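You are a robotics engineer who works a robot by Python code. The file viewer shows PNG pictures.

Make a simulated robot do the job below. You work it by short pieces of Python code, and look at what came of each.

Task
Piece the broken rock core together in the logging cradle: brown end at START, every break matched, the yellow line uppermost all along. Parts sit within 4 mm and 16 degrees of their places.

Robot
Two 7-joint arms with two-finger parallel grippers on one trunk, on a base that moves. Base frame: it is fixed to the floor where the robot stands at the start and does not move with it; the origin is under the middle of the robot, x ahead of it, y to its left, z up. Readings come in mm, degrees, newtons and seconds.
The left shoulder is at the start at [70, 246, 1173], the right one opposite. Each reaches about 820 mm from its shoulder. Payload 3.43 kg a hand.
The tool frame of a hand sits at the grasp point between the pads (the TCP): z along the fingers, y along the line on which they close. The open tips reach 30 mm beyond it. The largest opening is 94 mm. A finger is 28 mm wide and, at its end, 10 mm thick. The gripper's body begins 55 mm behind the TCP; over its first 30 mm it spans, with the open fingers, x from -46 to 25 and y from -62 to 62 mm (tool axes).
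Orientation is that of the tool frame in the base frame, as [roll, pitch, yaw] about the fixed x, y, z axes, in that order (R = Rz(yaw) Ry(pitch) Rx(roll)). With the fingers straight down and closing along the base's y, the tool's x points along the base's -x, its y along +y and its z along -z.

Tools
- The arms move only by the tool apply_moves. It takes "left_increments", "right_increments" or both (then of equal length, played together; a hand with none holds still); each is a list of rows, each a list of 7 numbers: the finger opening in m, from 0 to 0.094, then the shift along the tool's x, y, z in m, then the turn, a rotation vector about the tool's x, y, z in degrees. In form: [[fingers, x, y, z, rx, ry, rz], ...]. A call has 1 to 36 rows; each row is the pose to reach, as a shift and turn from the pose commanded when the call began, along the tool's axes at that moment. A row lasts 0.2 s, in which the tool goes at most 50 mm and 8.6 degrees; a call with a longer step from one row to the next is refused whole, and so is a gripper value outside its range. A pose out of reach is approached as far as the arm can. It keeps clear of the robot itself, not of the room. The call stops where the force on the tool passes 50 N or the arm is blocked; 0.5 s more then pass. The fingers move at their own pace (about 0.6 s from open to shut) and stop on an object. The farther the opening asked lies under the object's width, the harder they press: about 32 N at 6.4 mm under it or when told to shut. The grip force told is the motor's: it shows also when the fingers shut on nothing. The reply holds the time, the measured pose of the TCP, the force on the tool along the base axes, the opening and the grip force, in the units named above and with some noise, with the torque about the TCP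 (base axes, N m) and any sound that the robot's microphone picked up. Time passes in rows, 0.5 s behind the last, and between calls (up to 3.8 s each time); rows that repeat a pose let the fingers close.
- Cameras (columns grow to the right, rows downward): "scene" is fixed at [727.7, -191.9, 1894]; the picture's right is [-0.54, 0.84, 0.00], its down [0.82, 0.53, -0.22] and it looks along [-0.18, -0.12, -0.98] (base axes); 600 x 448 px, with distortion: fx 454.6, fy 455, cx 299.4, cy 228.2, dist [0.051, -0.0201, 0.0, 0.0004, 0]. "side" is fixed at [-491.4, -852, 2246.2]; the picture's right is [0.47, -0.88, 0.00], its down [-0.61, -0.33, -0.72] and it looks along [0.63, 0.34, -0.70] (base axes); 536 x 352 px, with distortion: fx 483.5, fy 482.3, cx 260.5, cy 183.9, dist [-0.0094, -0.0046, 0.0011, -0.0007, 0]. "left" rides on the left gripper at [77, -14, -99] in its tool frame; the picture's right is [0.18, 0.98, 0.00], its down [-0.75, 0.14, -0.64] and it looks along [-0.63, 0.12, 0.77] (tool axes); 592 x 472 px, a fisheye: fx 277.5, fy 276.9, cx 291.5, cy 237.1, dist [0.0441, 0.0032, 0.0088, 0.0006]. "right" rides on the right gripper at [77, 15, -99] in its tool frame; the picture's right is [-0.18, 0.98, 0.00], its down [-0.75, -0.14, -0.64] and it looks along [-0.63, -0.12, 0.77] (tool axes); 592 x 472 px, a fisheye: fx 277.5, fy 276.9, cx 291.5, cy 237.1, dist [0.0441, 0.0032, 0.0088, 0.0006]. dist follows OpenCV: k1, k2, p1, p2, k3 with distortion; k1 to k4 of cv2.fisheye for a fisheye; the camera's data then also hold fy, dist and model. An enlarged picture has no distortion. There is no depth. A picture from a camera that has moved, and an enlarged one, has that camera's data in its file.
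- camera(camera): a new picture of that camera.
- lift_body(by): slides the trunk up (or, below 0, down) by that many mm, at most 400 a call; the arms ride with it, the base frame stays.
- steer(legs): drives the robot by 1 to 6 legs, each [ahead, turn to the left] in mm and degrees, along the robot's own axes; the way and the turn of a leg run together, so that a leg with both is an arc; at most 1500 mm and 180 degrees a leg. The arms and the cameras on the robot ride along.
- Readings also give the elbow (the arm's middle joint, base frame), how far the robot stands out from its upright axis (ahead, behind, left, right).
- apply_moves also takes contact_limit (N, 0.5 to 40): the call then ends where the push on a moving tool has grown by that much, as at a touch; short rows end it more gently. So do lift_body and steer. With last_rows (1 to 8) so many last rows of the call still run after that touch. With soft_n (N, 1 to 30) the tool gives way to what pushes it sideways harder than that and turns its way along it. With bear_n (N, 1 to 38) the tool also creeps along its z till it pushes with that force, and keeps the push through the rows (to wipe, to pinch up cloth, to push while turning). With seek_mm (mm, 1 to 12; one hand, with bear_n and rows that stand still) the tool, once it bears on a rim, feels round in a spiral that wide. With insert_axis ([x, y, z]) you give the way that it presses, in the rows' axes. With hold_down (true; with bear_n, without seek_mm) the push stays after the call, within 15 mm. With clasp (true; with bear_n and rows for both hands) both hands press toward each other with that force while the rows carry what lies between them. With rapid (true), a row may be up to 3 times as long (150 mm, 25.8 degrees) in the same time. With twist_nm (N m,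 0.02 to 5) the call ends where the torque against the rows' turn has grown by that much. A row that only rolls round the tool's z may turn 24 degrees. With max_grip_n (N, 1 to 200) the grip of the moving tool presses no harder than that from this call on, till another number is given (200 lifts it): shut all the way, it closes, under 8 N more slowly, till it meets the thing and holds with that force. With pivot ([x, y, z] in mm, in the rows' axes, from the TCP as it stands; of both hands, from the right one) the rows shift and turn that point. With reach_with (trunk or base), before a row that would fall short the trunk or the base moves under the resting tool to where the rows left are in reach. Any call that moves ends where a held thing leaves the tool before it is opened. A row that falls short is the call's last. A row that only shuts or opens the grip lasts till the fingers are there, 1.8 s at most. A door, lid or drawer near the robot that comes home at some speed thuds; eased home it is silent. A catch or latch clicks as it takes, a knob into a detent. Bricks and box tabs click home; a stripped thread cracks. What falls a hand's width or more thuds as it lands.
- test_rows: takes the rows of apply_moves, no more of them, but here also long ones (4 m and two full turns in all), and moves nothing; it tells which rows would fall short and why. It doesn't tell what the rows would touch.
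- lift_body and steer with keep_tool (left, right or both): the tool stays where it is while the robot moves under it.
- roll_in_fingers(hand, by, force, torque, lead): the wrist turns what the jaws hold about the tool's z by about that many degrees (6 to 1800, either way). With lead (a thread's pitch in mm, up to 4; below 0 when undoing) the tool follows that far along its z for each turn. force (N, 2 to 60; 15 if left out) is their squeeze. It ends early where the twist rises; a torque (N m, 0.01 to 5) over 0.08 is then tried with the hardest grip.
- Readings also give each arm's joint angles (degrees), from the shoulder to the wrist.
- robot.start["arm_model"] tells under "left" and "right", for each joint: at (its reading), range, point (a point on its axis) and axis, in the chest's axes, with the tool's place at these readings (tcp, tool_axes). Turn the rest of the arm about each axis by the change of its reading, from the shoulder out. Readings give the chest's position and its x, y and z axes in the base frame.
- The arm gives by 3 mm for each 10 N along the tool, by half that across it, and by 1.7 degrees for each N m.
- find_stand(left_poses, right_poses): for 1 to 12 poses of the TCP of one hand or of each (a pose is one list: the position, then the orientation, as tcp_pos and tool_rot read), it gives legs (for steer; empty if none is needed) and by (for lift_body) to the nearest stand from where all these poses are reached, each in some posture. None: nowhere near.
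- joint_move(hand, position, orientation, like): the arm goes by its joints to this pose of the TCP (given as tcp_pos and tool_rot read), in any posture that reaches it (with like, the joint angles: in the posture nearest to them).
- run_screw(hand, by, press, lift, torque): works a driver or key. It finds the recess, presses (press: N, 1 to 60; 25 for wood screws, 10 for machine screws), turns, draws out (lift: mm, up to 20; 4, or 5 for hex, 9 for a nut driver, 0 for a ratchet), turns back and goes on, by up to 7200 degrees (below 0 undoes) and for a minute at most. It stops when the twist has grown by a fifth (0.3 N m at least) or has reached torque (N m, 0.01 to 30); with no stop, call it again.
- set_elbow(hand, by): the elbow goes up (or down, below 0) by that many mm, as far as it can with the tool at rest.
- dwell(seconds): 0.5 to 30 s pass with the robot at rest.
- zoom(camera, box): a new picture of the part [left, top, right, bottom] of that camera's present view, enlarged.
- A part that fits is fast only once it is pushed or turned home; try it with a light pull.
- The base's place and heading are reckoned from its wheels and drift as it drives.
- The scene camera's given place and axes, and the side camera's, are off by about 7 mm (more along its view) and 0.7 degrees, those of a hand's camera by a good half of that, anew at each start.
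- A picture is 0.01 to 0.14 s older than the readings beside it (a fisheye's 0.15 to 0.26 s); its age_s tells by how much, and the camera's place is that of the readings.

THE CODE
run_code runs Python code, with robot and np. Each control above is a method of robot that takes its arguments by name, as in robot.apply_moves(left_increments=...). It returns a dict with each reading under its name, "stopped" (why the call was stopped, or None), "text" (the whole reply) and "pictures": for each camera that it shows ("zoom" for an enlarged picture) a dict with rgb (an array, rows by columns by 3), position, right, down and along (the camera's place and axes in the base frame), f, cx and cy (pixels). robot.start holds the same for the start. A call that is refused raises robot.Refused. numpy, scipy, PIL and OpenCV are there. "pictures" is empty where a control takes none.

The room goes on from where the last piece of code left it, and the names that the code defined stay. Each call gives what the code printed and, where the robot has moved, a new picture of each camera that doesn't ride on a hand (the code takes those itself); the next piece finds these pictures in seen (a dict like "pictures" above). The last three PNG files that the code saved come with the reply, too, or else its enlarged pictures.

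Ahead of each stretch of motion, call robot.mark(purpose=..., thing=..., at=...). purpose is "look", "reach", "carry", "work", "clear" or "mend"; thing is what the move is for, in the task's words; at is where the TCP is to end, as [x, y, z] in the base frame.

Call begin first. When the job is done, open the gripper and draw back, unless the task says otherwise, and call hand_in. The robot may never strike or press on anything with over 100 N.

Request:
begin()

```text
The code runs in /workdir/runs/start0.
t: 0.0
left_tcp_pos: [520.5, -32.3, 1139.1]
left_tool_rot: [179.9, 0.0, -179.9]
left_contact_force: [0.2, 0.3, -1.2]
left_ft_torque: [0.03, -0.01, 0.0]
left_opening: 94.1
left_finger_force: 0.0
left_joint angles: [141.2, -9.5, 39.5, 67.6, 9.2, -91.5, 68.5]
left_elbow: [264.2, 182.4, 1376.9]
right_tcp_pos: [308.8, -455.0, 1151.5]
right_tool_rot: [180.0, 0.1, -179.9]
right_contact_force: [0.3, 0.3, -0.1]
right_ft_torque: [0.01, 0.0, -0.01]
right_opening: 94.0
right_finger_force: 0.1
right_joint angles: [94.8, 104.3, 116.8, 121.7, -3.0, -159.8, 91.4]
right_elbow: [20.4, -533.3, 1180.2]
trunk travel left (down, up): [-753.0, 87.0]
robot x, y, heading: [1.1, 1.2, -0.2]
stands out: [577.0, 272.0, 309.0, 598.0]
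chest position: [0.7, -0.2, 1173.0]
chest axes: [[1.0, 0.0, -0.0001], [0.0, 1.0, 0.0002], [0.0001, -0.0002, 1.0]]
at 0 s; pictures: scene, side
```

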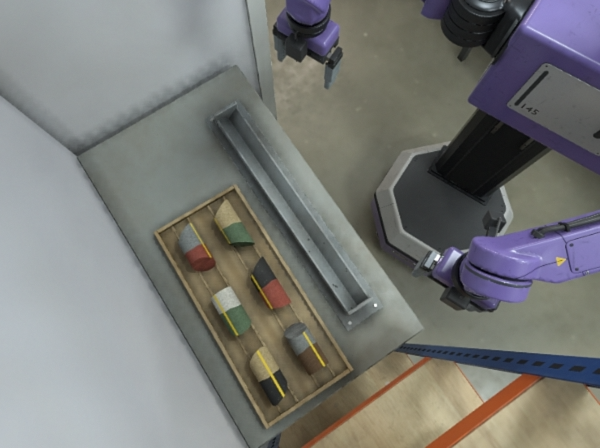

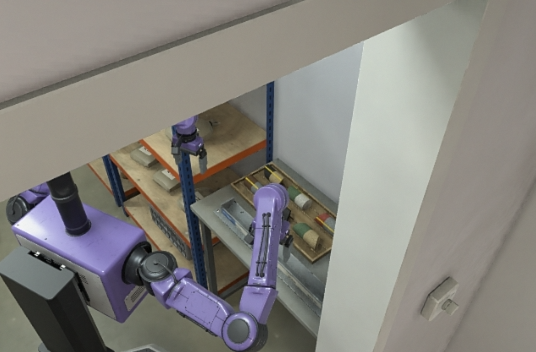

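```python
from PIL import Image
import cv2
print(robot.start.keys())
print(robot.start['arm_model'])
def sv(p,name):
    Image.fromarray(np.asarray(p['rgb']).astype(np.uint8)).save(name)
r=robot.zoom(camera='scene',box=[140,170,380,440]); z1=r['pictures']['zoom']; sv(z1,'a.png')
print({k:(v if k!='rgb' else v.shape) for k,v in z1.items()})
r=robot.zoom(camera='scene',box=[190,90,400,340]); z2=r['pictures']['zoom']; sv(z2,'b.png')
r=robot.zoom(camera='side',box=[180,140,360,320]); z3=r['pictures']['zoom']; sv(z3,'c.png')
print(r['text'])
```

```text
dict_keys(['stopped', 'text', 't', 'left_tcp_pos', 'left_tool_rot', 'left_contact_force', 'left_ft_torque', 'left_opening', 'left_finger_force', 'left_joint angles', 'left_elbow', 'right_tcp_pos', 'right_tool_rot', 'right_contact_force', 'right_ft_torque', 'right_opening', 'right_finger_force', 'right_joint angles', 'right_elbow', 'trunk travel left (down, up)', 'robot x, y, heading', 'stands out', 'chest position', 'chest axes', 'pictures', 'arm_model'])
{'left': {'at': [141.17, -9.48, 39.49, 67.63, 9.21, -91.48, 68.51], 'range': [[-66.0, 170.0], [-23.0, 147.0], [-147.0, 147.0], [2.0, 144.0], [-164.0, 164.0], [-164.0, 164.0], [-172.0, 172.0]], 'point': [[69.9, 177.3, 0.0], [69.9, 246.6, 0.0], [123.6, 232.3, 66.8], [264.8, 180.3, 205.7], [353.9, 114.1, 208.6], [520.1, -32.2, 156.2], [520.1, -32.2, 101.2]], 'axis': [[0.0, -1.0, 0.0002], [-0.779, 0.0001, 0.627], [-0.6184, 0.1646, -0.7684], [0.5752, 0.7611, -0.2999], [-0.7306, 0.6429, 0.2303], [-0.806, -0.317, 0.4998], [-0.0005, 0.0003, 1.0]], 'slides': [False, False, False, False, False, False, False], 'tcp': [520.2, -32.2, -33.8], 'tool_axes': [[-1.0, 0.0002, -0.0005], [0.0002, 1.0, -0.0003], [0.0005, -0.0003, -1.0]]}, 'right': {'at': [94.81, 104.33, 116.8, 121.67, -3.02, -159.77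, 91.36], 'range': [[-66.0, 170.0], [-23.0, 147.0], [-147.0, 147.0], [2.0, 144.0], [-164.0, 164.0], [-164.0, 164.0], [-172.0, 172.0]], 'point': [[69.9, -176.8, 0.1], [69.9, -246.0, 0.1], [48.5, -330.2, -1.7], [22.9, -533.1, 9.7], [118.4, -526.7, 66.0], [307.4, -453.7, 169.5], [307.5, -453.8, 114.5]], 'axis': [[0.0, -1.0, 0.0002], [0.084, -0.0002, -0.9965], [-0.2466, -0.9689, -0.0206], [-0.5103, 0.1118, 0.8527], [0.8307, 0.3208, 0.455], [0.8669, 0.0209, -0.4981], [0.0025, -0.0013, -1.0]], 'slides': [False, False, False, False, False, False, False], 'tcp': [307.8, -453.9, -20.5], 'tool_axes': [[-1.0, -0.0011, -0.0025], [-0.0011, 1.0, -0.0013], [0.0025, -0.0013, -1.0]]}}
{'position': array([ 727.7, -191.9, 1894. ]), 'right': array([-0.5422,  0.8402,  0.    ]), 'down': array([ 0.8197,  0.529 , -0.2195]), 'along': array([-0.1844, -0.119 , -0.9756]), 'f': 759.1, 'cx': 365.1, 'cy': 96.9, 'age_s': 0.02, 'rgb': (447, 600, 3)}
1.94 times; it has an f, cx and cy of its own
at 0 s; pictures: a.png, b.png, c.png
```

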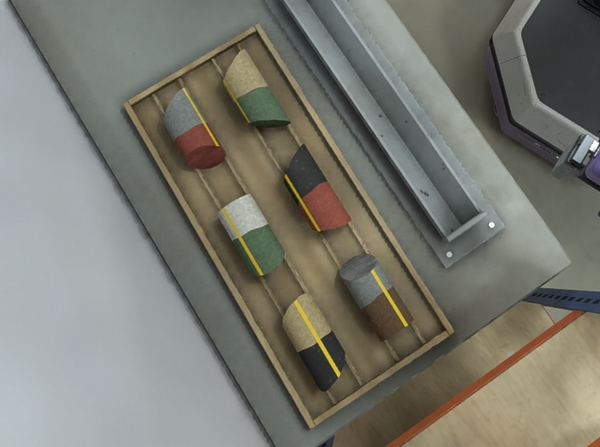

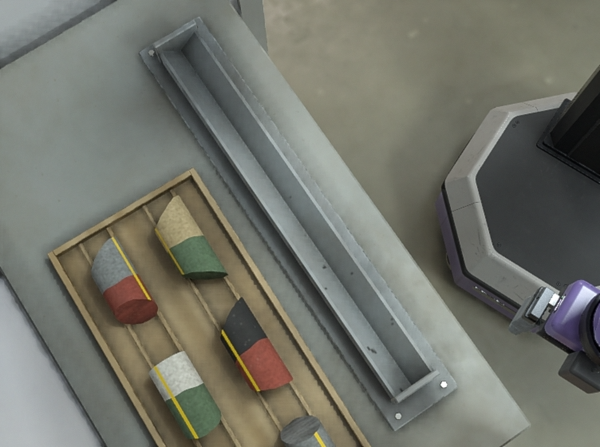

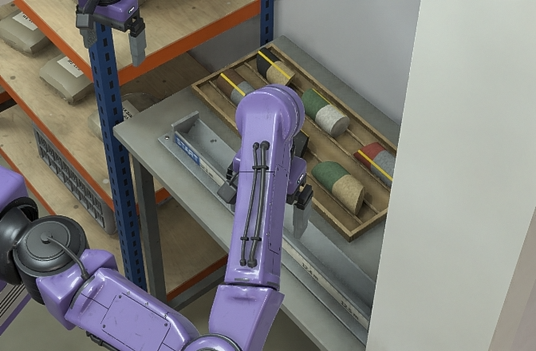

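```python
r=robot.zoom(camera='side',box=[205,190,275,250]); sv(r['pictures']['zoom'],'a.png')
r=robot.camera(camera='left'); pl=r['pictures']['left']; sv(pl,'b.png')
r=robot.camera(camera='right'); pr=r['pictures']['right']; sv(pr,'c.png')
print({k:(v if k!='rgb' else v.shape) for k,v in pl.items()})
print({k:(v if k!='rgb' else v.shape) for k,v in robot.start['pictures']['scene'].items()})
```

```text
{'position': array([ 442.9,  -46.7, 1239. ]), 'right': array([-1.835e-01,  9.830e-01, -7.000e-04]), 'down': array([0.7531, 0.1411, 0.6425]), 'along': array([ 0.6317,  0.1174, -0.7663]), 'f': 277.5, 'cx': 291.5, 'cy': 237.1, 'fy': 276.9, 'dist': array([0.0441, 0.0032, 0.0088, 0.0006]), 'model': 'fisheye', 'age_s': 0.167, 'rgb': (472, 592, 3)}
{'position': array([ 727.7, -191.9, 1894. ]), 'right': array([-0.5422,  0.8402,  0.    ]), 'down': array([ 0.8197,  0.529 , -0.2195]), 'along': array([-0.1844, -0.119 , -0.9756]), 'f': 454.6, 'cx': 299.4, 'cy': 228.2, 'fy': 455.0, 'dist': array([ 0.051 , -0.0201,  0.    ,  0.0004,  0.    ]), 'model': 'radial', 'age_s': 0.02, 'rgb': (448, 600, 3)}
at 0 s; pictures: a.png, b.png, c.png
```

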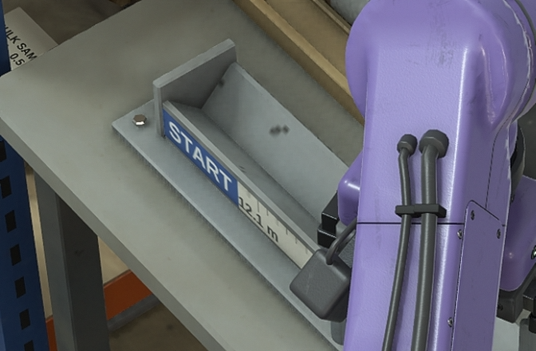

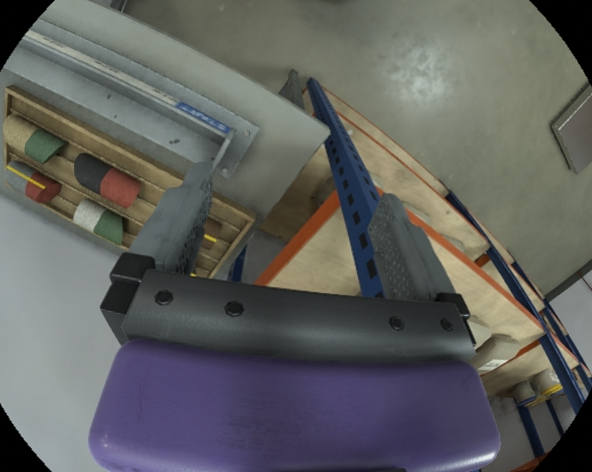

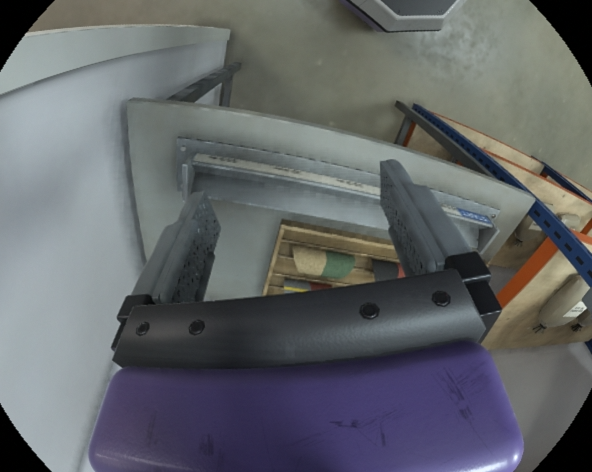

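```python
Z={}
def zm(cam,box,name=None):
    r=robot.zoom(camera=cam,box=box); p=r['pictures']['zoom']
    if name: sv(p,name)
    return p
Z['A']=zm('scene',[165,195,270,274],'a.png')
Z['B']=zm('scene',[200,255,310,338],'b.png')
Z['C']=zm('scene',[228,318,350,409],'c.png')
for k in Z: print({kk:(v if kk!='rgb' else v.shape) for kk,v in Z[k].items()})
```

```text
{'position': array([ 727.7, -191.9, 1894. ]), 'right': array([-0.5422,  0.8402,  0.    ]), 'down': array([ 0.8197,  0.529 , -0.2195]), 'along': array([-0.1844, -0.119 , -0.9756]), 'f': 2573.0, 'cx': 762.0, 'cy': 187.6, 'age_s': 0.02, 'rgb': (447, 600, 3)}
{'position': array([ 727.7, -191.9, 1894. ]), 'right': array([-0.5422,  0.8402,  0.    ]), 'down': array([ 0.8197,  0.529 , -0.2195]), 'along': array([-0.1844, -0.119 , -0.9756]), 'f': 2457.4, 'cx': 539.4, 'cy': -144.5, 'age_s': 0.02, 'rgb': (447, 600, 3)}
{'position': array([ 727.7, -191.9, 1894. ]), 'right': array([-0.5422,  0.8402,  0.    ]), 'down': array([ 0.8197,  0.529 , -0.2195]), 'along': array([-0.1844, -0.119 , -0.9756]), 'f': 2242.3, 'cx': 351.0, 'cy': -439.4, 'age_s': 0.02, 'rgb': (447, 600, 3)}
at 0 s; pictures: a.png, b.png, c.png
```

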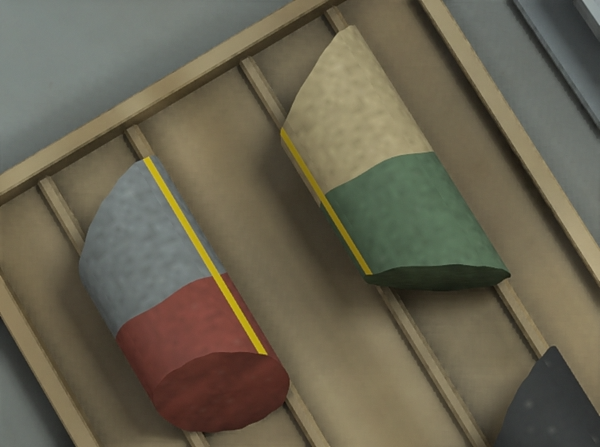

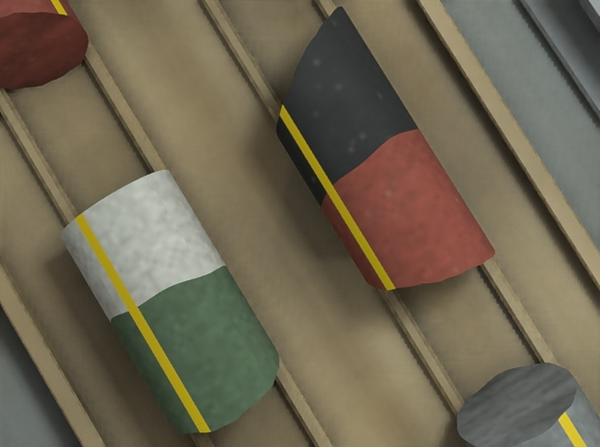

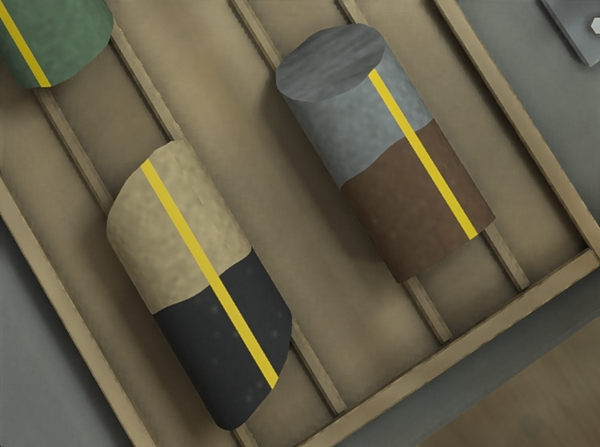

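```python
Z['L1']=zm('left',[0,80,150,260],'a.png')
Z['L2']=zm('left',[130,70,280,200],'b.png')
Z['R1']=zm('right',[250,200,420,310],'c.png')
for k in ['L1','L2','R1']: print({kk:(v if kk!='rgb' else v.shape) for kk,v in Z[k].items()})
```

```text
{'position': array([ 442.9,  -46.7, 1239. ]), 'right': array([-1.835e-01,  9.830e-01, -7.000e-04]), 'down': array([0.7531, 0.1411, 0.6425]), 'along': array([ 0.6317,  0.1174, -0.7663]), 'f': 487.7, 'cx': 861.4, 'cy': 498.9, 'age_s': 0.167, 'rgb': (592, 592, 3)}
{'position': array([ 442.9,  -46.7, 1239. ]), 'right': array([-1.835e-01,  9.830e-01, -7.000e-04]), 'down': array([0.7531, 0.1411, 0.6425]), 'along': array([ 0.6317,  0.1174, -0.7663]), 'f': 858.2, 'cx': 627.5, 'cy': 679.1, 'age_s': 0.167, 'rgb': (592, 592, 3)}
{'position': array([ 232. , -440.6, 1251.4]), 'right': array([ 0.1836,  0.983 , -0.0016]), 'down': array([ 0.7529, -0.1396,  0.6431]), 'along': array([ 0.632 , -0.1193, -0.7658]), 'f': 899.0, 'cx': 137.9, 'cy': 231.6, 'age_s': 0.198, 'rgb': (592, 592, 3)}
at 0 s; pictures: a.png, b.png, c.png
```

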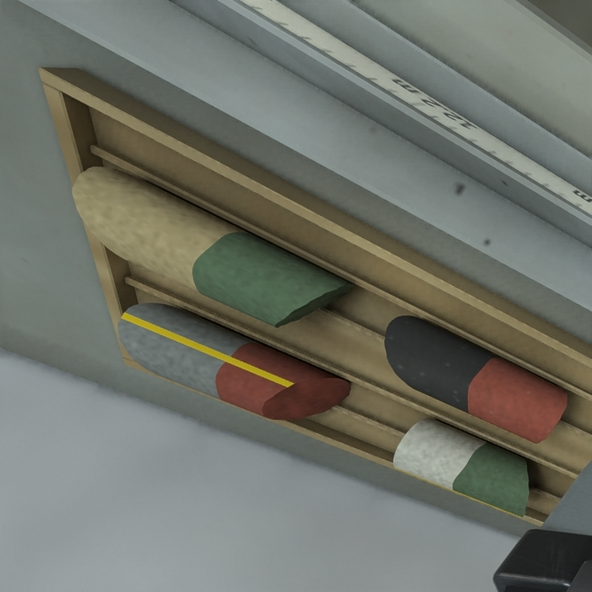

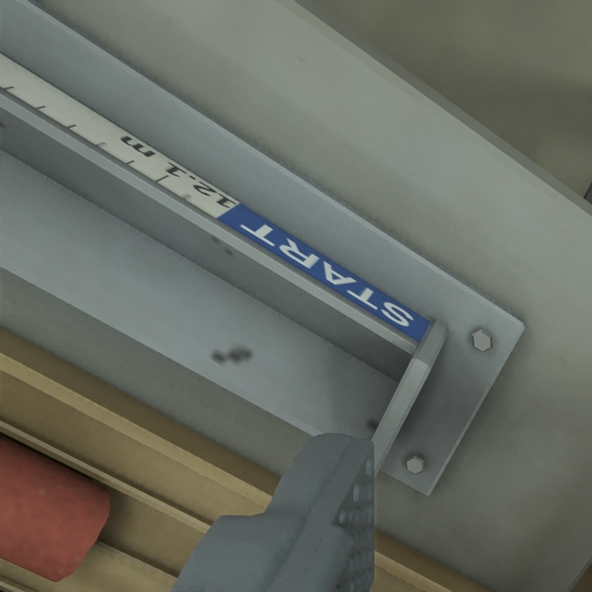

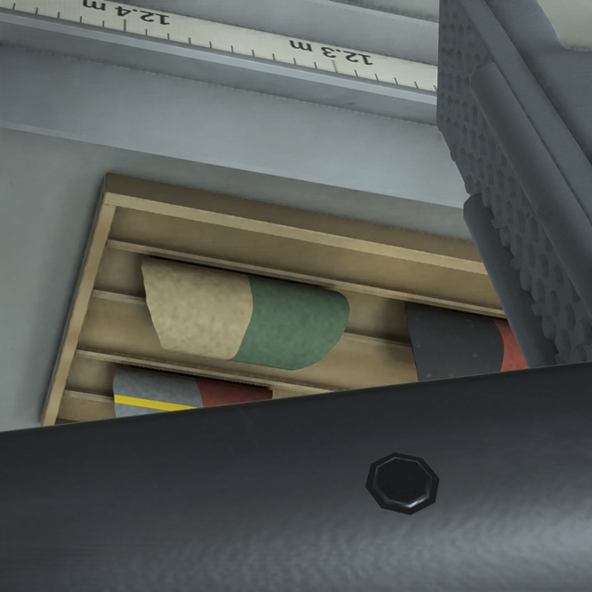

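```python
Z['S1']=zm('scene',[305,265,405,340],'a.png')
Z['S2']=zm('scene',[190,92,290,167],'b.png')
Z['R2']=zm('right',[160,120,280,215],'c.png')
for k in ['S1','S2','R2']: print({kk:(v if kk!='rgb' else v.shape) for kk,v in Z[k].items()})
```

```text
{'position': array([ 727.7, -191.9, 1894. ]), 'right': array([-0.5422,  0.8402,  0.    ]), 'down': array([ 0.8197,  0.529 , -0.2195]), 'along': array([-0.1844, -0.119 , -0.9756]), 'f': 2717.5, 'cx': -31.4, 'cy': -219.2, 'age_s': 0.02, 'rgb': (447, 600, 3)}
{'position': array([ 727.7, -191.9, 1894. ]), 'right': array([-0.5422,  0.8402,  0.    ]), 'down': array([ 0.8197,  0.529 , -0.2195]), 'along': array([-0.1844, -0.119 , -0.9756]), 'f': 2723.4, 'cx': 654.6, 'cy': 811.8, 'age_s': 0.02, 'rgb': (447, 600, 3)}
{'position': array([ 232. , -440.6, 1251.4]), 'right': array([ 0.1836,  0.983 , -0.0016]), 'down': array([ 0.7529, -0.1396,  0.6431]), 'along': array([ 0.632 , -0.1193, -0.7658]), 'f': 1194.9, 'cx': 641.5, 'cy': 629.7, 'age_s': 0.198, 'rgb': (592, 592, 3)}
at 0 s; pictures: a.png, b.png, c.png
```

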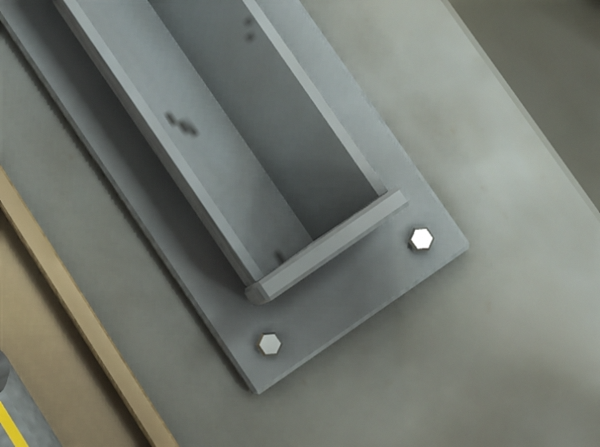

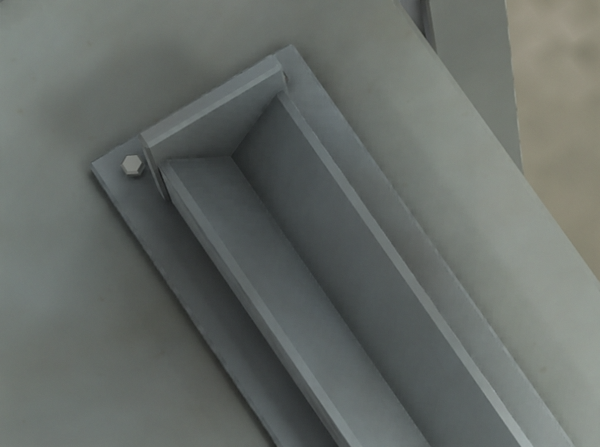

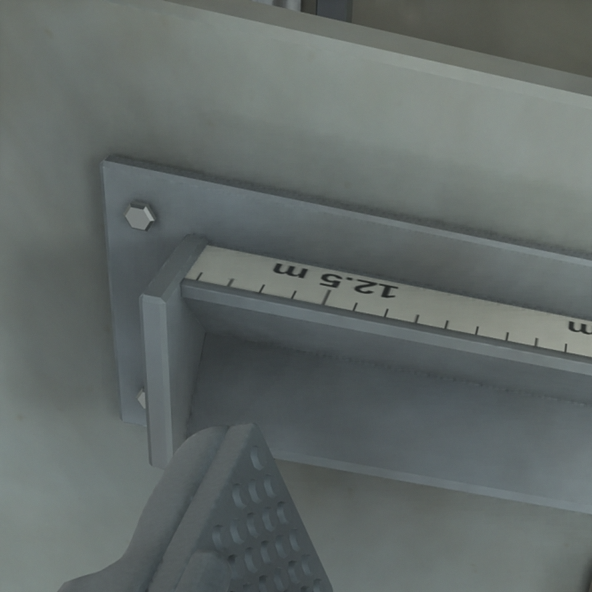

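```python
from scipy.spatial.transform import Rotation as Rot
from scipy.optimize import least_squares
np.set_printoptions(precision=2,suppress=True,linewidth=150)
def camR(p):
    M=np.array([p['right'],p['down'],p['along']]).T
    u,s,vt=np.linalg.svd(M); return u@vt
def ray(p,uv):
    uv=np.array(uv,float)
    if 'model' in p:
        K=np.array([[p['f'],0,p['cx']],[0,p['fy'],p['cy']],[0,0,1.]])
        if p['model']=='fisheye': n=cv2.fisheye.undistortPoints(uv.reshape(1,1,2),K,np.array(p['dist']))[0,0]
        else: n=cv2.undistortPoints(uv.reshape(1,1,2),K,np.array(p['dist']))[0,0]
    else: n=np.array([(uv[0]-p['cx'])/p['f'],(uv[1]-p['cy'])/p['f']])
    d=camR(p)@np.array([n[0],n[1],1.]); return np.array(p['position'],float),d/np.linalg.norm(d)
def proj(p,X):
    X=np.atleast_2d(np.array(X,float)); c=(X-np.array(p['position']))@camR(p)
    if 'model' in p:
        K=np.array([[p['f'],0,p['cx']],[0,p['fy'],p['cy']],[0,0,1.]])
        if p['model']=='fisheye':
            r=np.hypot(c[:,0],c[:,1]); th=np.arctan2(r,c[:,2]); k=p['dist']
            td=th*(1+k[0]*th**2+k[1]*th**4+k[2]*th**6+k[3]*th**8)
            return np.stack([p['cx']+p['f']*td*c[:,0]/r,p['cy']+p['fy']*td*c[:,1]/r],1)
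        return cv2.projectPoints(c.reshape(-1,1,3),np.zeros(3),np.zeros(3),K,np.array(p['dist']))[0][:,0]
    return np.stack([p['cx']+p['f']*c[:,0]/c[:,2],p['cy']+p['f']*c[:,1]/c[:,2]],1)
def tri(obs):
    A=np.zeros((3,3));b=np.zeros(3);rs=[]
    for p,uv in obs:
        o,d=ray(p,uv);M=np.eye(3)-np.outer(d,d);A+=M;b+=M@o;rs.append((o,M))
    X=np.linalg.solve(A,b); return X,np.array([np.linalg.norm(M@(X-o)) for o,M in rs])
def onz(p,uv,z):
    o,d=ray(p,uv); return o+d*(z-o[2])/d[2]
Z['D1']=zm('side',[205,190,275,250])
for n,o in {'boltSn':[('S1',(421,238)),('L2',(483,340)),('D1',(140,120))],'boltSf':[('S1',(270,343)),('L2',(415,465))],'cSn':[('S1',(468,246)),('L2',(524,326)),('D1',(113,123))],'cSf':[('S1',(258,392)),('L2',(428,494))],'stain':[('S1',(182,124)),('L2',(233,355)),('D1',(279,131))],'cEn':[('S2',(292,44)),('R2',(105,158))],'cEf':[('S2',(91,165)),('R2',(122,420))],'vE':[('S2',(232,155)),('R2',(206,333))],
 'y2a':[('A',(148,158)),('L1',(123,316))],'y2b':[('A',(263,353)),('L1',(291,385))],'tray':[('L1',(39,69)),('R1',(104,191))]}.items():
    print(n,*tri([(Z[k],uv) for k,uv in o]))
Z['D2']=zm('side',[228,160,308,213],'a.png')
Z['D3']=zm('side',[272,195,350,270],'b.png')
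Z['R3']=zm('right',[430,170,540,280],'c.png')
```

```text
boltSn [585.64 -83.64 830.67] [7.23 5.52 3.78]
boltSf [ 649.49 -110.37  851.13] [4.2 4.2]
cSn [577.88 -66.1  825.57] [7.16 5.16 3.57]
cSf [ 667.08 -104.36  845.79] [4.21 4.21]
stain [ 600.67 -185.76  860.03] [8.06 6.98 5.21]
cEn [ 332.35 -634.43  846.46] [6.38 6.38]
cEf [ 423.95 -672.26  849.48] [6.45 6.45]
vE [ 392.02 -621.64  858.8 ] [6.31 6.31]
y2a [ 658.6  -527.73  896.89] [3.65 3.65]
y2b [ 697.96 -445.    893.97] [3.8 3.8]
tray [ 520.31 -513.91  864.73] [0.64 0.64]
at 0 s; pictures: a.png, b.png, c.png
```

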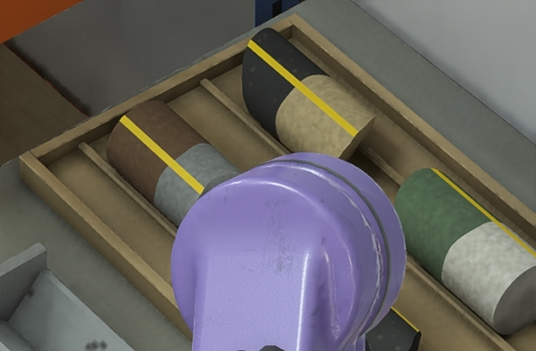

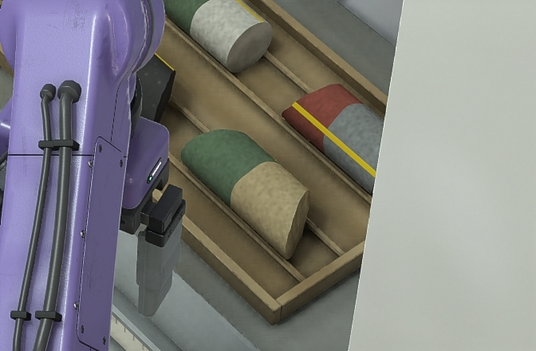

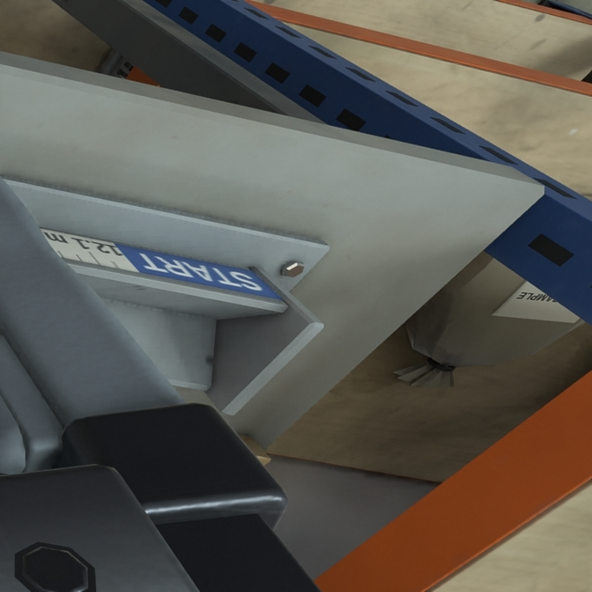

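```python
Z['S3']=zm('scene',[385,235,485,340],'a.png')
Z['S4']=zm('scene',[220,15,350,110],'b.png')
Z['D4']=zm('side',[150,115,250,220],'c.png')
```

```text
at 0 s; pictures: a.png, b.png, c.png
```

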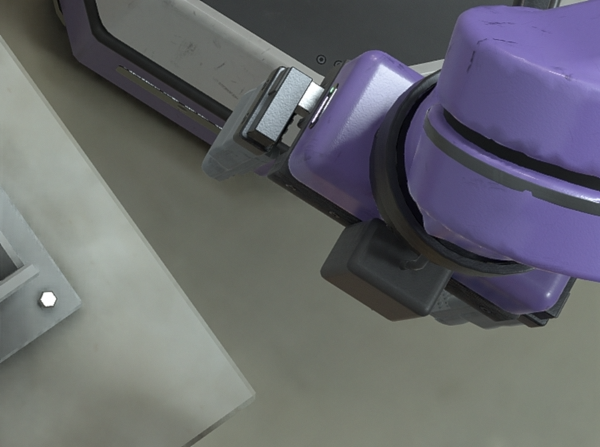

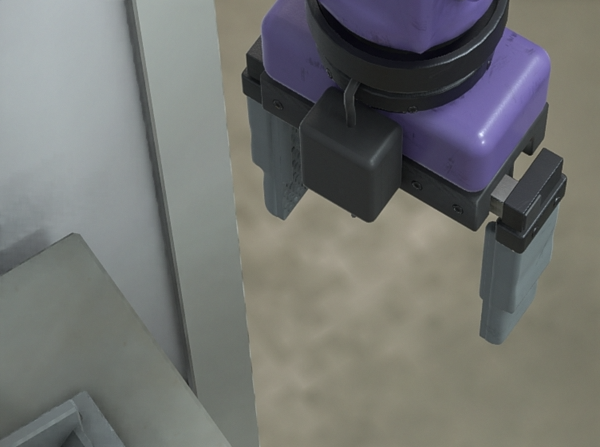

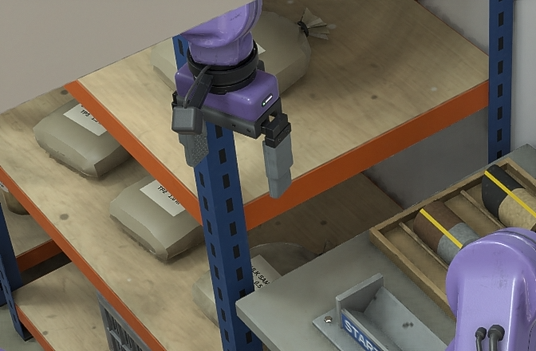

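```python
Z['RF1']=zm('right',[120,180,250,320],'a.png')
Z['RF2']=zm('right',[360,145,500,290],'b.png')
Z['S5']=zm('scene',[235,350,365,447],'c.png')
```

```text
at 0 s; pictures: a.png, b.png, c.png
```

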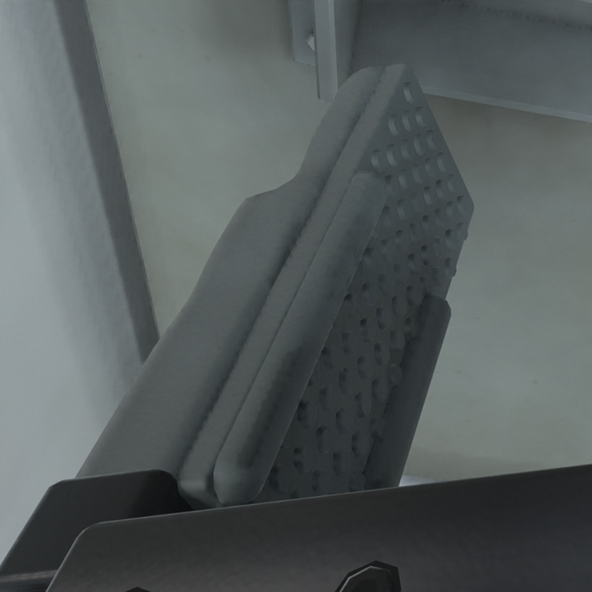

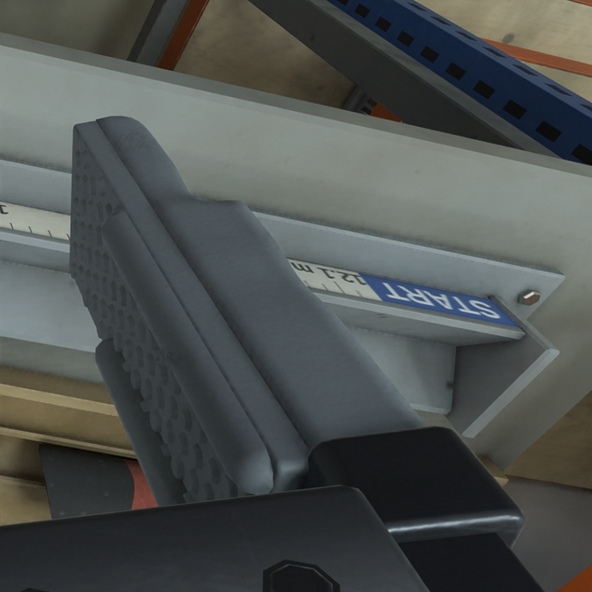

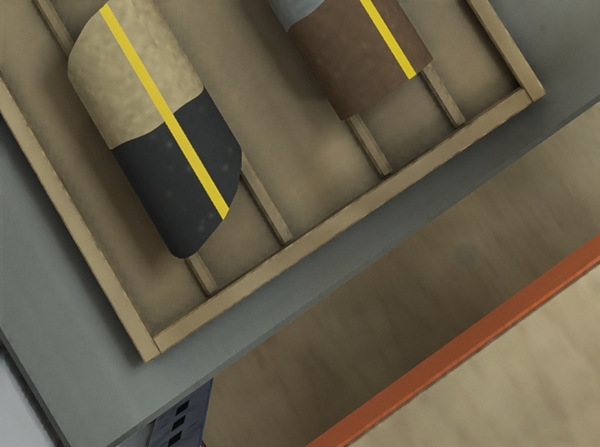

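```python
Z['z1']=z1; Z['z2']=z2; Z['z3']=z3; Z['pl']=pl; Z['pr']=pr; Z['sc']=robot.start['pictures']['scene']
camof={'A':0,'B':0,'C':0,'S1':0,'S2':0,'S3':0,'S4':0,'S5':0,'z1':0,'z2':0,'sc':0,'D1':1,'D2':1,'D3':1,'D4':1,'z3':1,'L1':2,'L2':2,'pl':2,'R1':3,'R2':3,'R3':3,'pr':3,'RF1':3,'RF2':3}
def corr(p,c):
    q=dict(p); R=camR(p); R2=R@Rot.from_rotvec(np.radians(c[3:6])).as_matrix()
    q['position']=np.array(p['position'])+R@c[:3]; q['right'],q['down'],q['along']=R2.T
    return q
OB={'boltSn':[('S1',(421,238.5)),('L2',(483,340)),('D1',(140,119)),('R3',(292,270))],
'boltSf':[('S1',(270,343.5)),('L2',(415,465.5))],
'cSn':[('S1',(468,246)),('L2',(524,326)),('D1',(113,123)),('R3',(329,247))],
'cSf':[('S1',(258,392)),('L2',(428,494))],
'stain':[('S1',(182,124)),('L2',(233,355)),('D1',(279,131))],
'cEn':[('S2',(292,44)),('R2',(104,161))],'cEf':[('S2',(91,165)),('R2',(122,420))],'vE':[('S2',(232,155)),('R2',(206,333))],
'y2a':[('A',(148,158)),('L1',(123,316)),('R1',(115,399))],
'y2b':[('A',(263,353)),('L1',(291,385)),('D3',(294,105))],
'y1a':[('C',(475,238)),('D2',(123,118))],'y4a':[('C',(275,388)),('D2',(250,41))],'y4b':[('C',(145,162)),('D2',(356,134))],
'y6a':[('B',(203,432)),('D2',(434,169))],'y6b':[('B',(80,218)),('D3',(264,21))],
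'tip5':[('A',(510,274)),('L1',(353,286))],
'tabSn':[('S3',(255,395)),('R3',(544,194)),('D4',(236,303)),('pl',(330,133))],
'trayEn':[('L1',(39,69)),('R1',(104,191)),('z2',(192,168)),('D3',(276,308))],
'traySn':[('S5',(544,95)),('D2',(18,157))],
'traySf':[('S5',(145,362)),('D2',(295,14))],
}
names=list(OB)
X0=np.array([tri([(Z[k],uv) for k,uv in OB[n]])[0] for n in names])
sig=np.array([[4,4,7,.45,.45,.45]]*2+[[2.4,2.4,3.5,.25,.25,.25]]*2)
def res(x):
    C=x[:24].reshape(4,6);X=x[24:].reshape(-1,3);r=[(C/sig).ravel()]
    P={k:corr(Z[k],C[camof[k]]) for k in camof}
    for i,n in enumerate(names):
        for k,uv in OB[n]: r.append((proj(P[k],X[i])[0]-uv)/1.5)
    ix=lambda n:X[names.index(n)]
    r.append(np.array([ix('cSn')[2]-ix('cSf')[2],ix('cSn')[2]-ix('cEn')[2],ix('cSn')[2]-ix('cEf')[2],ix('boltSn')[2]-ix('boltSf')[2],ix('trayEn')[2]-ix('traySn')[2],ix('trayEn')[2]-ix('traySf')[2]])/0.5)
    return np.concatenate(r)
s=least_squares(res,np.r_[np.zeros(24),X0.ravel()],loss='soft_l1')
C0=s.x[:24].reshape(4,6);print(C0);XB=dict(zip(names,s.x[24:].reshape(-1,3)))
P={k:corr(Z[k],C0[camof[k]]) for k in camof}
for n in names: print(n,XB[n],[np.round(proj(P[k],XB[n])[0]-uv,1).tolist() for k,uv in OB[n]])
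cov=np.linalg.inv(s.jac.T@s.jac); print(np.sqrt(np.diag(cov))[24:30])
```

```text
[[-0.83 -1.43 -8.5   0.36 -0.2  -0.57]
 [-0.49 -0.43  3.67  0.44 -0.13  0.18]
 [ 0.34  0.05  0.45 -0.01  0.12  0.07]
 [-0.31 -0.44  0.47 -0.01 -0.04  0.07]]
boltSn [580.98 -84.66 854.08] [[0.2, -0.1], [-0.5, 0.7], [0.3, 0.6], [0.5, -0.2]]
boltSf [ 646.11 -112.03  854.14] [[-0.3, 0.1], [0.3, -0.4]]
cSn [572.76 -67.6  849.97] [[0.8, -0.2], [0.1, -0.0], [-0.2, 0.0], [-0.9, 0.9]]
cSf [ 663.27 -105.97  849.92] [[0.0, -0.4], [0.2, 0.6]]
stain [ 597.47 -184.14  877.36] [[0.2, 0.1], [0.0, -0.3], [0.6, -0.3]]
cEn [ 331.67 -640.57  850.05] [[-0.2, 0.5], [-0.1, -0.3]]
cEf [ 423.4  -679.28  849.96] [[-0.4, -0.5], [0.5, -0.1]]
vE [ 390.88 -627.47  861.43] [[-0.1, -0.1], [0.1, -0.0]]
y2a [ 660.16 -536.89  890.32] [[0.4, -0.2], [0.2, 0.6], [-0.6, 0.0]]
y2b [ 699.15 -451.88  887.81] [[0.0, -0.4], [0.6, -0.2], [0.5, -0.8]]
y1a [ 755.25 -112.87  898.9 ] [[-0.9, -0.1], [-1.6, -0.0]]
y4a [ 852.79 -150.63  901.54] [[-0.7, -0.1], [-1.3, 0.0]]
y4b [ 807.04 -248.67  901.78] [[-0.3, -0.0], [-0.4, 0.0]]
y6a [ 805.28 -303.39  898.15] [[0.5, 0.0], [0.9, -0.1]]
y6b [ 763.89 -394.2   898.13] [[-0.6, -0.0], [-1.5, 0.2]]
tip5 [ 617.44 -391.28  864.62] [[0.1, 4.0], [-1.7, -3.0]]
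tabSn [562.26  34.39 843.45] [[-0.4, 0.1], [0.2, -0.8], [0.7, -1.7], [0.2, -0.1]]
trayEn [ 521.57 -514.86  862.06] [[0.1, 0.2], [-0.2, 0.9], [1.0, -0.9], [-0.3, 1.0]]
traySn [728.4  -53.63 862.01] [[1.0, -0.1], [1.6, -0.3]]
traySf [ 929.9  -144.89  862.1 ] [[0.2, 0.2], [0.3, 0.4]]
[2.87 2.28 3.68 3.1  2.29 3.69]
at 0 s; pictures: none, as the robot has not moved
```

```python
def unit(v): v=np.array(v,float); return v/np.linalg.norm(v)
U=unit(np.r_[(XB['cEn']+XB['cEf']-XB['cSn']-XB['cSf'])[:2],0]); Zz=np.array([0,0,1.]); W=np.cross(Zz,U)
O=(XB['cSn']+XB['cSf'])/2; O[2]=0
RT=np.array([U,W,Zz]).T
toT=lambda X:(np.array(X)-O)@RT
frT=lambda X:np.array(X)@RT.T+O
print(U,W,O,np.degrees(np.arctan2(W[1],W[0])))
for n in names: print(n,toT(XB[n]))
def T3(*o): 
    X,e=tri([(P[k],uv) for k,uv in o]); return toT(X),e
print('vS',T3(('R3',(216,320)),('D1',(202,107))))
print('plate top near inner',T3(('R3',(314,324)),('D1',(161,86))))
print('plate top far inner',T3(('R3',(222,411)),('D1',(235,46))))
print('rim far S',T3(('R3',(212,386)),('D1',(235,64))))
print('rim near E',T3(('S2',(283,93)),('R2',(183,290))))
print('plate E top near',T3(('S2',(277,60)),('R2',(150,297))))
print('plate E top far',T3(('S2',(144,138)),('R2',(158,466))))
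print('table corners',[toT(onz(P['sc'],uv,844)) for uv in [(424,329),(235,65),(77,156)]])
print('robot in T',toT([0,0,0]))
# ortho picture of the table
def ortho(p,z,u0,u1,w0,w1,sc=1.):
    uu,ww=np.meshgrid(np.arange(u0,u1,1/sc),np.arange(w1,w0,-1/sc))
    X=frT(np.stack([uu.ravel(),ww.ravel(),np.full(uu.size,z)],1)); uv=proj(p,X).astype(np.float32)
    return cv2.remap(np.asarray(p['rgb']).astype(np.uint8),uv[:,0].reshape(uu.shape),uv[:,1].reshape(uu.shape),cv2.INTER_CUBIC)
Image.fromarray(ortho(P['z1'],877,-120,500,-80,380,1.6)).save('a.png')
```

```text
[-0.39 -0.92  0.  ] [ 0.92 -0.39  0.  ] [618.01 -86.79   0.  ] -22.76247509451082
boltSn [ 12.37 -34.97 854.08]
boltSf [ 12.4   35.68 854.14]
cSn [ -0.18 -49.16 849.97]
cSf [  0.18  49.16 849.92]
stain [ 97.72  18.72 877.36]
cEn [621.44 -49.78 850.05]
cEf [621.64  49.78 849.96]
vE [586.45  -0.24 861.43]
y2a [398.74 213.01 890.32]
y2b [305.26 216.07 887.81]
y1a [-29.05 136.64 898.9 ]
y4a [-31.97 241.2  901.54]
y4b [ 76.14 236.93 901.78]
y6a [127.27 256.49 898.15]
y6b [227.03 253.46 898.13]
tip5 [281.   117.28 864.62]
tabSn [-90.17 -98.29 843.45]
trayEn [432.05  76.7  862.06]
traySn [-73.29  88.96 862.01]
traySf [-67.09 310.08 862.1 ]
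vS (array([ 32.22,   1.81, 857.56]), array([0.43, 0.43]))
plate top near inner (array([ 37.84, -32.86, 905.41]), array([0.45, 0.45]))
plate top far inner (array([ 36.14,  29.57, 901.87]), array([0.11, 0.11]))
rim far S (array([ 41.08,  23.65, 891.39]), array([1.4, 1.4]))
rim near E (array([585.77, -28.46, 886.75]), array([0.47, 0.47]))
plate E top near (array([591.47, -31.7 , 901.67]), array([0.3, 0.3]))
plate E top far (array([591.73,  30.73, 902.14]), array([0.21, 0.21]))
table corners [array([-91.7 , -96.46, 844.  ]), array([711.79, -94.96, 844.  ]), array([713.86, 359.91, 844.  ])]
robot in T [ 159.09 -603.46    0.  ]
at 0 s; pictures: a.png
```

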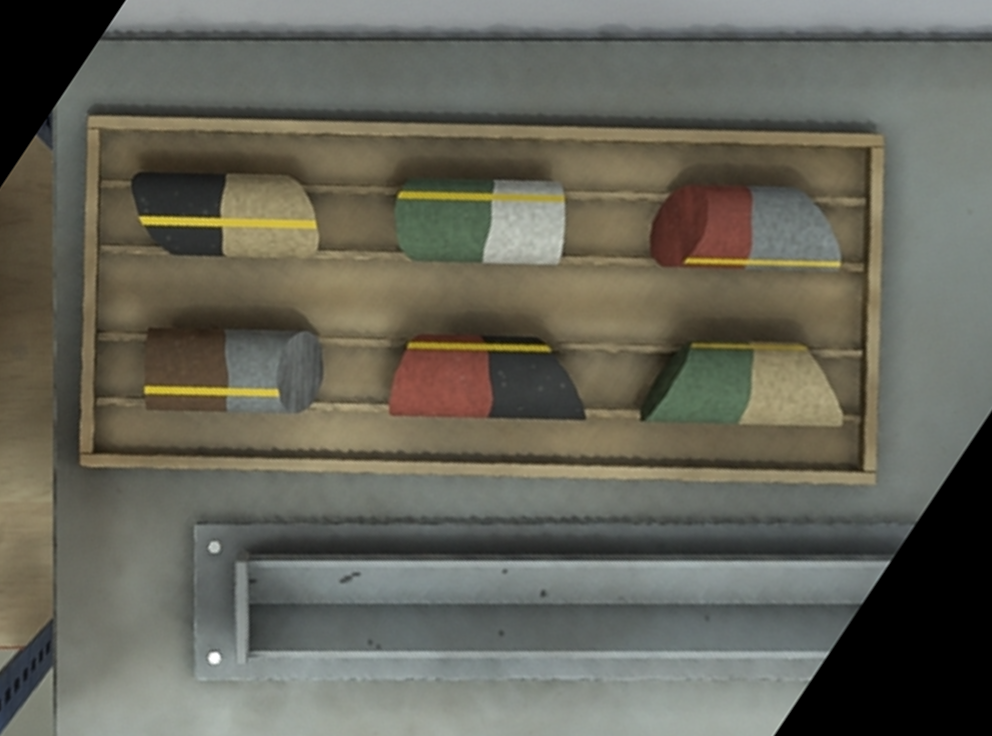

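```python
from scipy.ndimage import map_coordinates, gaussian_filter
# piece params in T: [u0,w,z,yaw,R, sA,aA,bA, sB,aB,bB, roll] ; end A = low u, end B= high u ; s along axis from u0 ; roll: line angle from +z toward +w
def pframe(q):
    y=np.radians(q[3]); e=np.array([np.cos(y),np.sin(y),0]); n=np.array([-np.sin(y),np.cos(y),0]); return np.array(q[:3]),e,n,Zz
def psurf(q,s,th):
    c,e,n,z=pframe(q); return c+np.outer(s,e)+q[4]*(np.outer(np.sin(th),n)+np.outer(np.cos(th),z))
def pend(q,end,th):
    s,a,b=q[5+3*end:8+3*end]; return s+q[4]*(a*np.sin(th)+b*np.cos(th))
def pcurves(q,camT,sel=None):
    c,e,n,z=pframe(q); out=[]; sels=[]
    th=np.radians(np.arange(0,360,6.))
    for end in (0,1):
        X=psurf(q,pend(q,end,th),th); X2=psurf(q,pend(q,end,th+.01),th+.01)
        if sel is None:
            N=np.outer(np.sin(th),n)+np.outer(np.cos(th),z); s,a,b=q[5+3*end:8+3*end]
            fn=unit(e-a*n-b*z)*(1 if end else -1); v=camT-X; v/=np.linalg.norm(v,axis=1)[:,None]
            m=((N*v).sum(1)>0.05)|(v@fn>0.05)
        else: m=sel[end]
        sels.append(m); out.append((X[m],X2[m]))
    v=camT-c; d=np.hypot(v@n,v@z); t0=np.arctan2(v@n,v@z); da=np.arccos(q[4]/d)
    for t in (t0-da,t0+da):
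        s=np.linspace(pend(q,0,t)+4,pend(q,1,t)-4,16); tt=np.full(16,t); out.append((psurf(q,s,tt),psurf(q,s+1,tt)))
    return np.vstack([o[0] for o in out]),np.vstack([o[1] for o in out]),sels
def snap(p,uv,nr,k):
    if 'sm' not in p: p['sm']=gaussian_filter(np.sqrt(np.asarray(p['rgb']).astype(float))*16,(1,1,0))
    ts=np.arange(-k-1,k+1.01,.5); pts=uv[:,None,:]+ts[None,:,None]*nr[:,None,:]
    v=np.stack([map_coordinates(p['sm'][:,:,c],[pts[...,1],pts[...,0]],order=1,mode='nearest') for c in range(3)],-1)
    dv=v[:,4:]-v[:,:-4]; m=dv.mean(-1,keepdims=True); g=np.sqrt((m[...,0])**2+4*((dv-m)**2).sum(-1)); t=ts[2:-2]
    i=(g*np.exp(-.5*(t/(k*.9))**2)).argmax(1); H,Wd=p['rgb'].shape[:2]
    ok=(g[np.arange(len(i)),i]>4)&(uv[:,0]>2)&(uv[:,1]>2)&(uv[:,0]<Wd-3)&(uv[:,1]<H-3)&(i>0)&(i<len(t)-1)
    if 'mask' in p: ok&=p['mask'][np.clip(uv[:,1],0,H-1).astype(int),np.clip(uv[:,0],0,Wd-1).astype(int)]
    return uv+t[i][:,None]*nr,ok
def yellow(p):
    h=cv2.cvtColor(np.asarray(p['rgb']).astype(np.uint8),cv2.COLOR_RGB2HSV); return (h[...,0]>20)&(h[...,0]<34)&(h[...,1]>150)&(h[...,2]>90)
def fitpiece(q,views,ks=(12,8,5,3,3),free=None,prior=None):
    q=np.array(q,float); free=list(range(1,12)) if free is None else free
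    for k in ks:
        D=[]
        for p in views:
            cT=toT(p['position']); X,X2,sel=pcurves(q,cT); uv=proj(p,frT(X)); t=proj(p,frT(X2))-uv; t/=np.linalg.norm(t,axis=1)[:,None]; nr=np.stack([-t[:,1],t[:,0]],1)
            tg,ok=snap(p,uv,nr,k)
            r=np.radians(q[11]); L=proj(p,frT(psurf(q,np.array([pend(q,0,r),pend(q,1,r)]),np.array([r,r]))))
            yy,xx=np.nonzero(yellow(p)); Y=np.stack([xx,yy],1)-L[0]; ln=np.linalg.norm(L[1]-L[0]); d=(L[1]-L[0])/ln; a=Y@d; b=Y@[-d[1],d[0]]
            ys=[]
            v=unit((cT-q[:3])*[0,1,1])
            if v[1]*np.sin(r)+v[2]*np.cos(r)>0.25:
              for f in np.linspace(.1,.9,9):
                m=(abs(a-f*ln)<ln*.05)&(abs(b)<k+9)
                if m.sum()>5: ys.append(ray(p,Y[m].mean(0)+L[0])[1]@RT)
            D.append((p,cT,sel,tg,nr,ok,ys))
        def rr(x):
            qq=q.copy(); qq[free]=x; o=[]
            for p,cT,sel,tg,nr,ok,ys in D:
                X,_,_=pcurves(qq,cT,sel); o.append((((proj(p,frT(X))-tg)*nr).sum(1))[ok])
                if ys:
                    c,e,n,z=pframe(qq); x0=psurf(qq,np.zeros(1),np.radians(qq[11:12]))[0]; nn=unit(np.cross(e,x0-cT)); o.append(np.array(ys)@nn*p['f'])
            if prior is not None: o.append(prior(qq))
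            return np.concatenate(o)
        s=least_squares(rr,q[free],loss='cauchy',f_scale=max(1,k/4)); q[free]=s.x
    return q,np.median(abs(s.fun))
def overlay(p,qs,name=None,sc=1.5,extra=None):
    im=cv2.resize(np.asarray(p['rgb']).astype(np.uint8),None,fx=sc,fy=sc,interpolation=cv2.INTER_CUBIC)
    Xs=[]
    for q in qs:
        X,_,_=pcurves(q,toT(p['position'])); r=np.radians(q[11]); Xs+=[X,psurf(q,np.linspace(pend(q,0,r),pend(q,1,r),10),np.full(10,r))]
    if extra is not None: Xs.append(extra)
    for u in proj(p,frT(np.vstack(Xs))):
        if np.all(abs(u)<5000): cv2.circle(im,(int(round((u[0]+.5)*sc-.5)),int(round((u[1]+.5)*sc-.5))),1,(255,0,255),-1)
    if name: Image.fromarray(im).save(name)
    return im
Q={1:[20,147,877,-1.4,25, -48,0,0, 47,0,-.55, -25],
   3:[185,143,877,-1.4,25, -52,.25,-.2, 44,-.5,.3, 55],
   5:[350,139,877,-1.4,25, -50,.6,0, 42,-.5,.3, 75],
   4:[20,245,877,-1.4,25, -42,-.4,-.3, 45,-.2,.45, -12],
   6:[180,241,877,-1.4,25, -42,0,-.5, 48,0,0, 35],
   2:[350,237,877,-1.4,25, -46,.3,.4, 38,-.5,.2, -60]}
VW={1:['C'],2:['A','L1'],3:['B','L1'],4:['C','D2'],5:['A','L1','R1','D3'],6:['B','L1','D2']}
for i in Q:
    Q[i],e=fitpiece(Q[i],[P[k] for k in VW[i]],prior=lambda q:np.array([(q[2]-877)/1.]))
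    print(i,Q[i],round(e,2),'len',round(Q[i][8]-Q[i][5],1))
Image.fromarray(np.hstack([overlay(P[k],Q.values(),sc=1.2) for k in 'AB'])).save('a.png')
overlay(P['C'],Q.values(),'b.png');overlay(P['L1'],Q.values(),'c.png');
```

```text
1 [ 20.   148.38 877.    -1.31  25.76 -48.06  -0.    -0.    47.35   0.1   -0.57 -30.25] 0.03 len 95.4
3 [185.   141.89 878.99  -1.32  23.18 -53.99   0.27  -0.3   46.61  -0.57   0.05  64.9 ] 0.48 len 100.6
5 [350.   138.82 876.39  -1.4   25.94 -53.01   0.6   -0.11  40.77  -0.52  -0.03  70.15] 0.48 len 93.8
4 [ 20.   245.46 877.03  -1.3   25.74 -40.76  -0.4   -0.49  43.14  -0.33   0.47 -15.27] 0.38 len 83.9
6 [180.   241.62 875.31  -1.46  25.91 -39.14   0.01  -0.64  47.61  -0.     0.02  30.4 ] 0.55 len 86.7
2 [350.   237.84 874.43  -1.39  25.98 -45.85   0.2    0.44  37.6   -0.58   0.1  -59.82] 0.49 len 83.4
at 0 s; pictures: a.png, b.png, c.png
```

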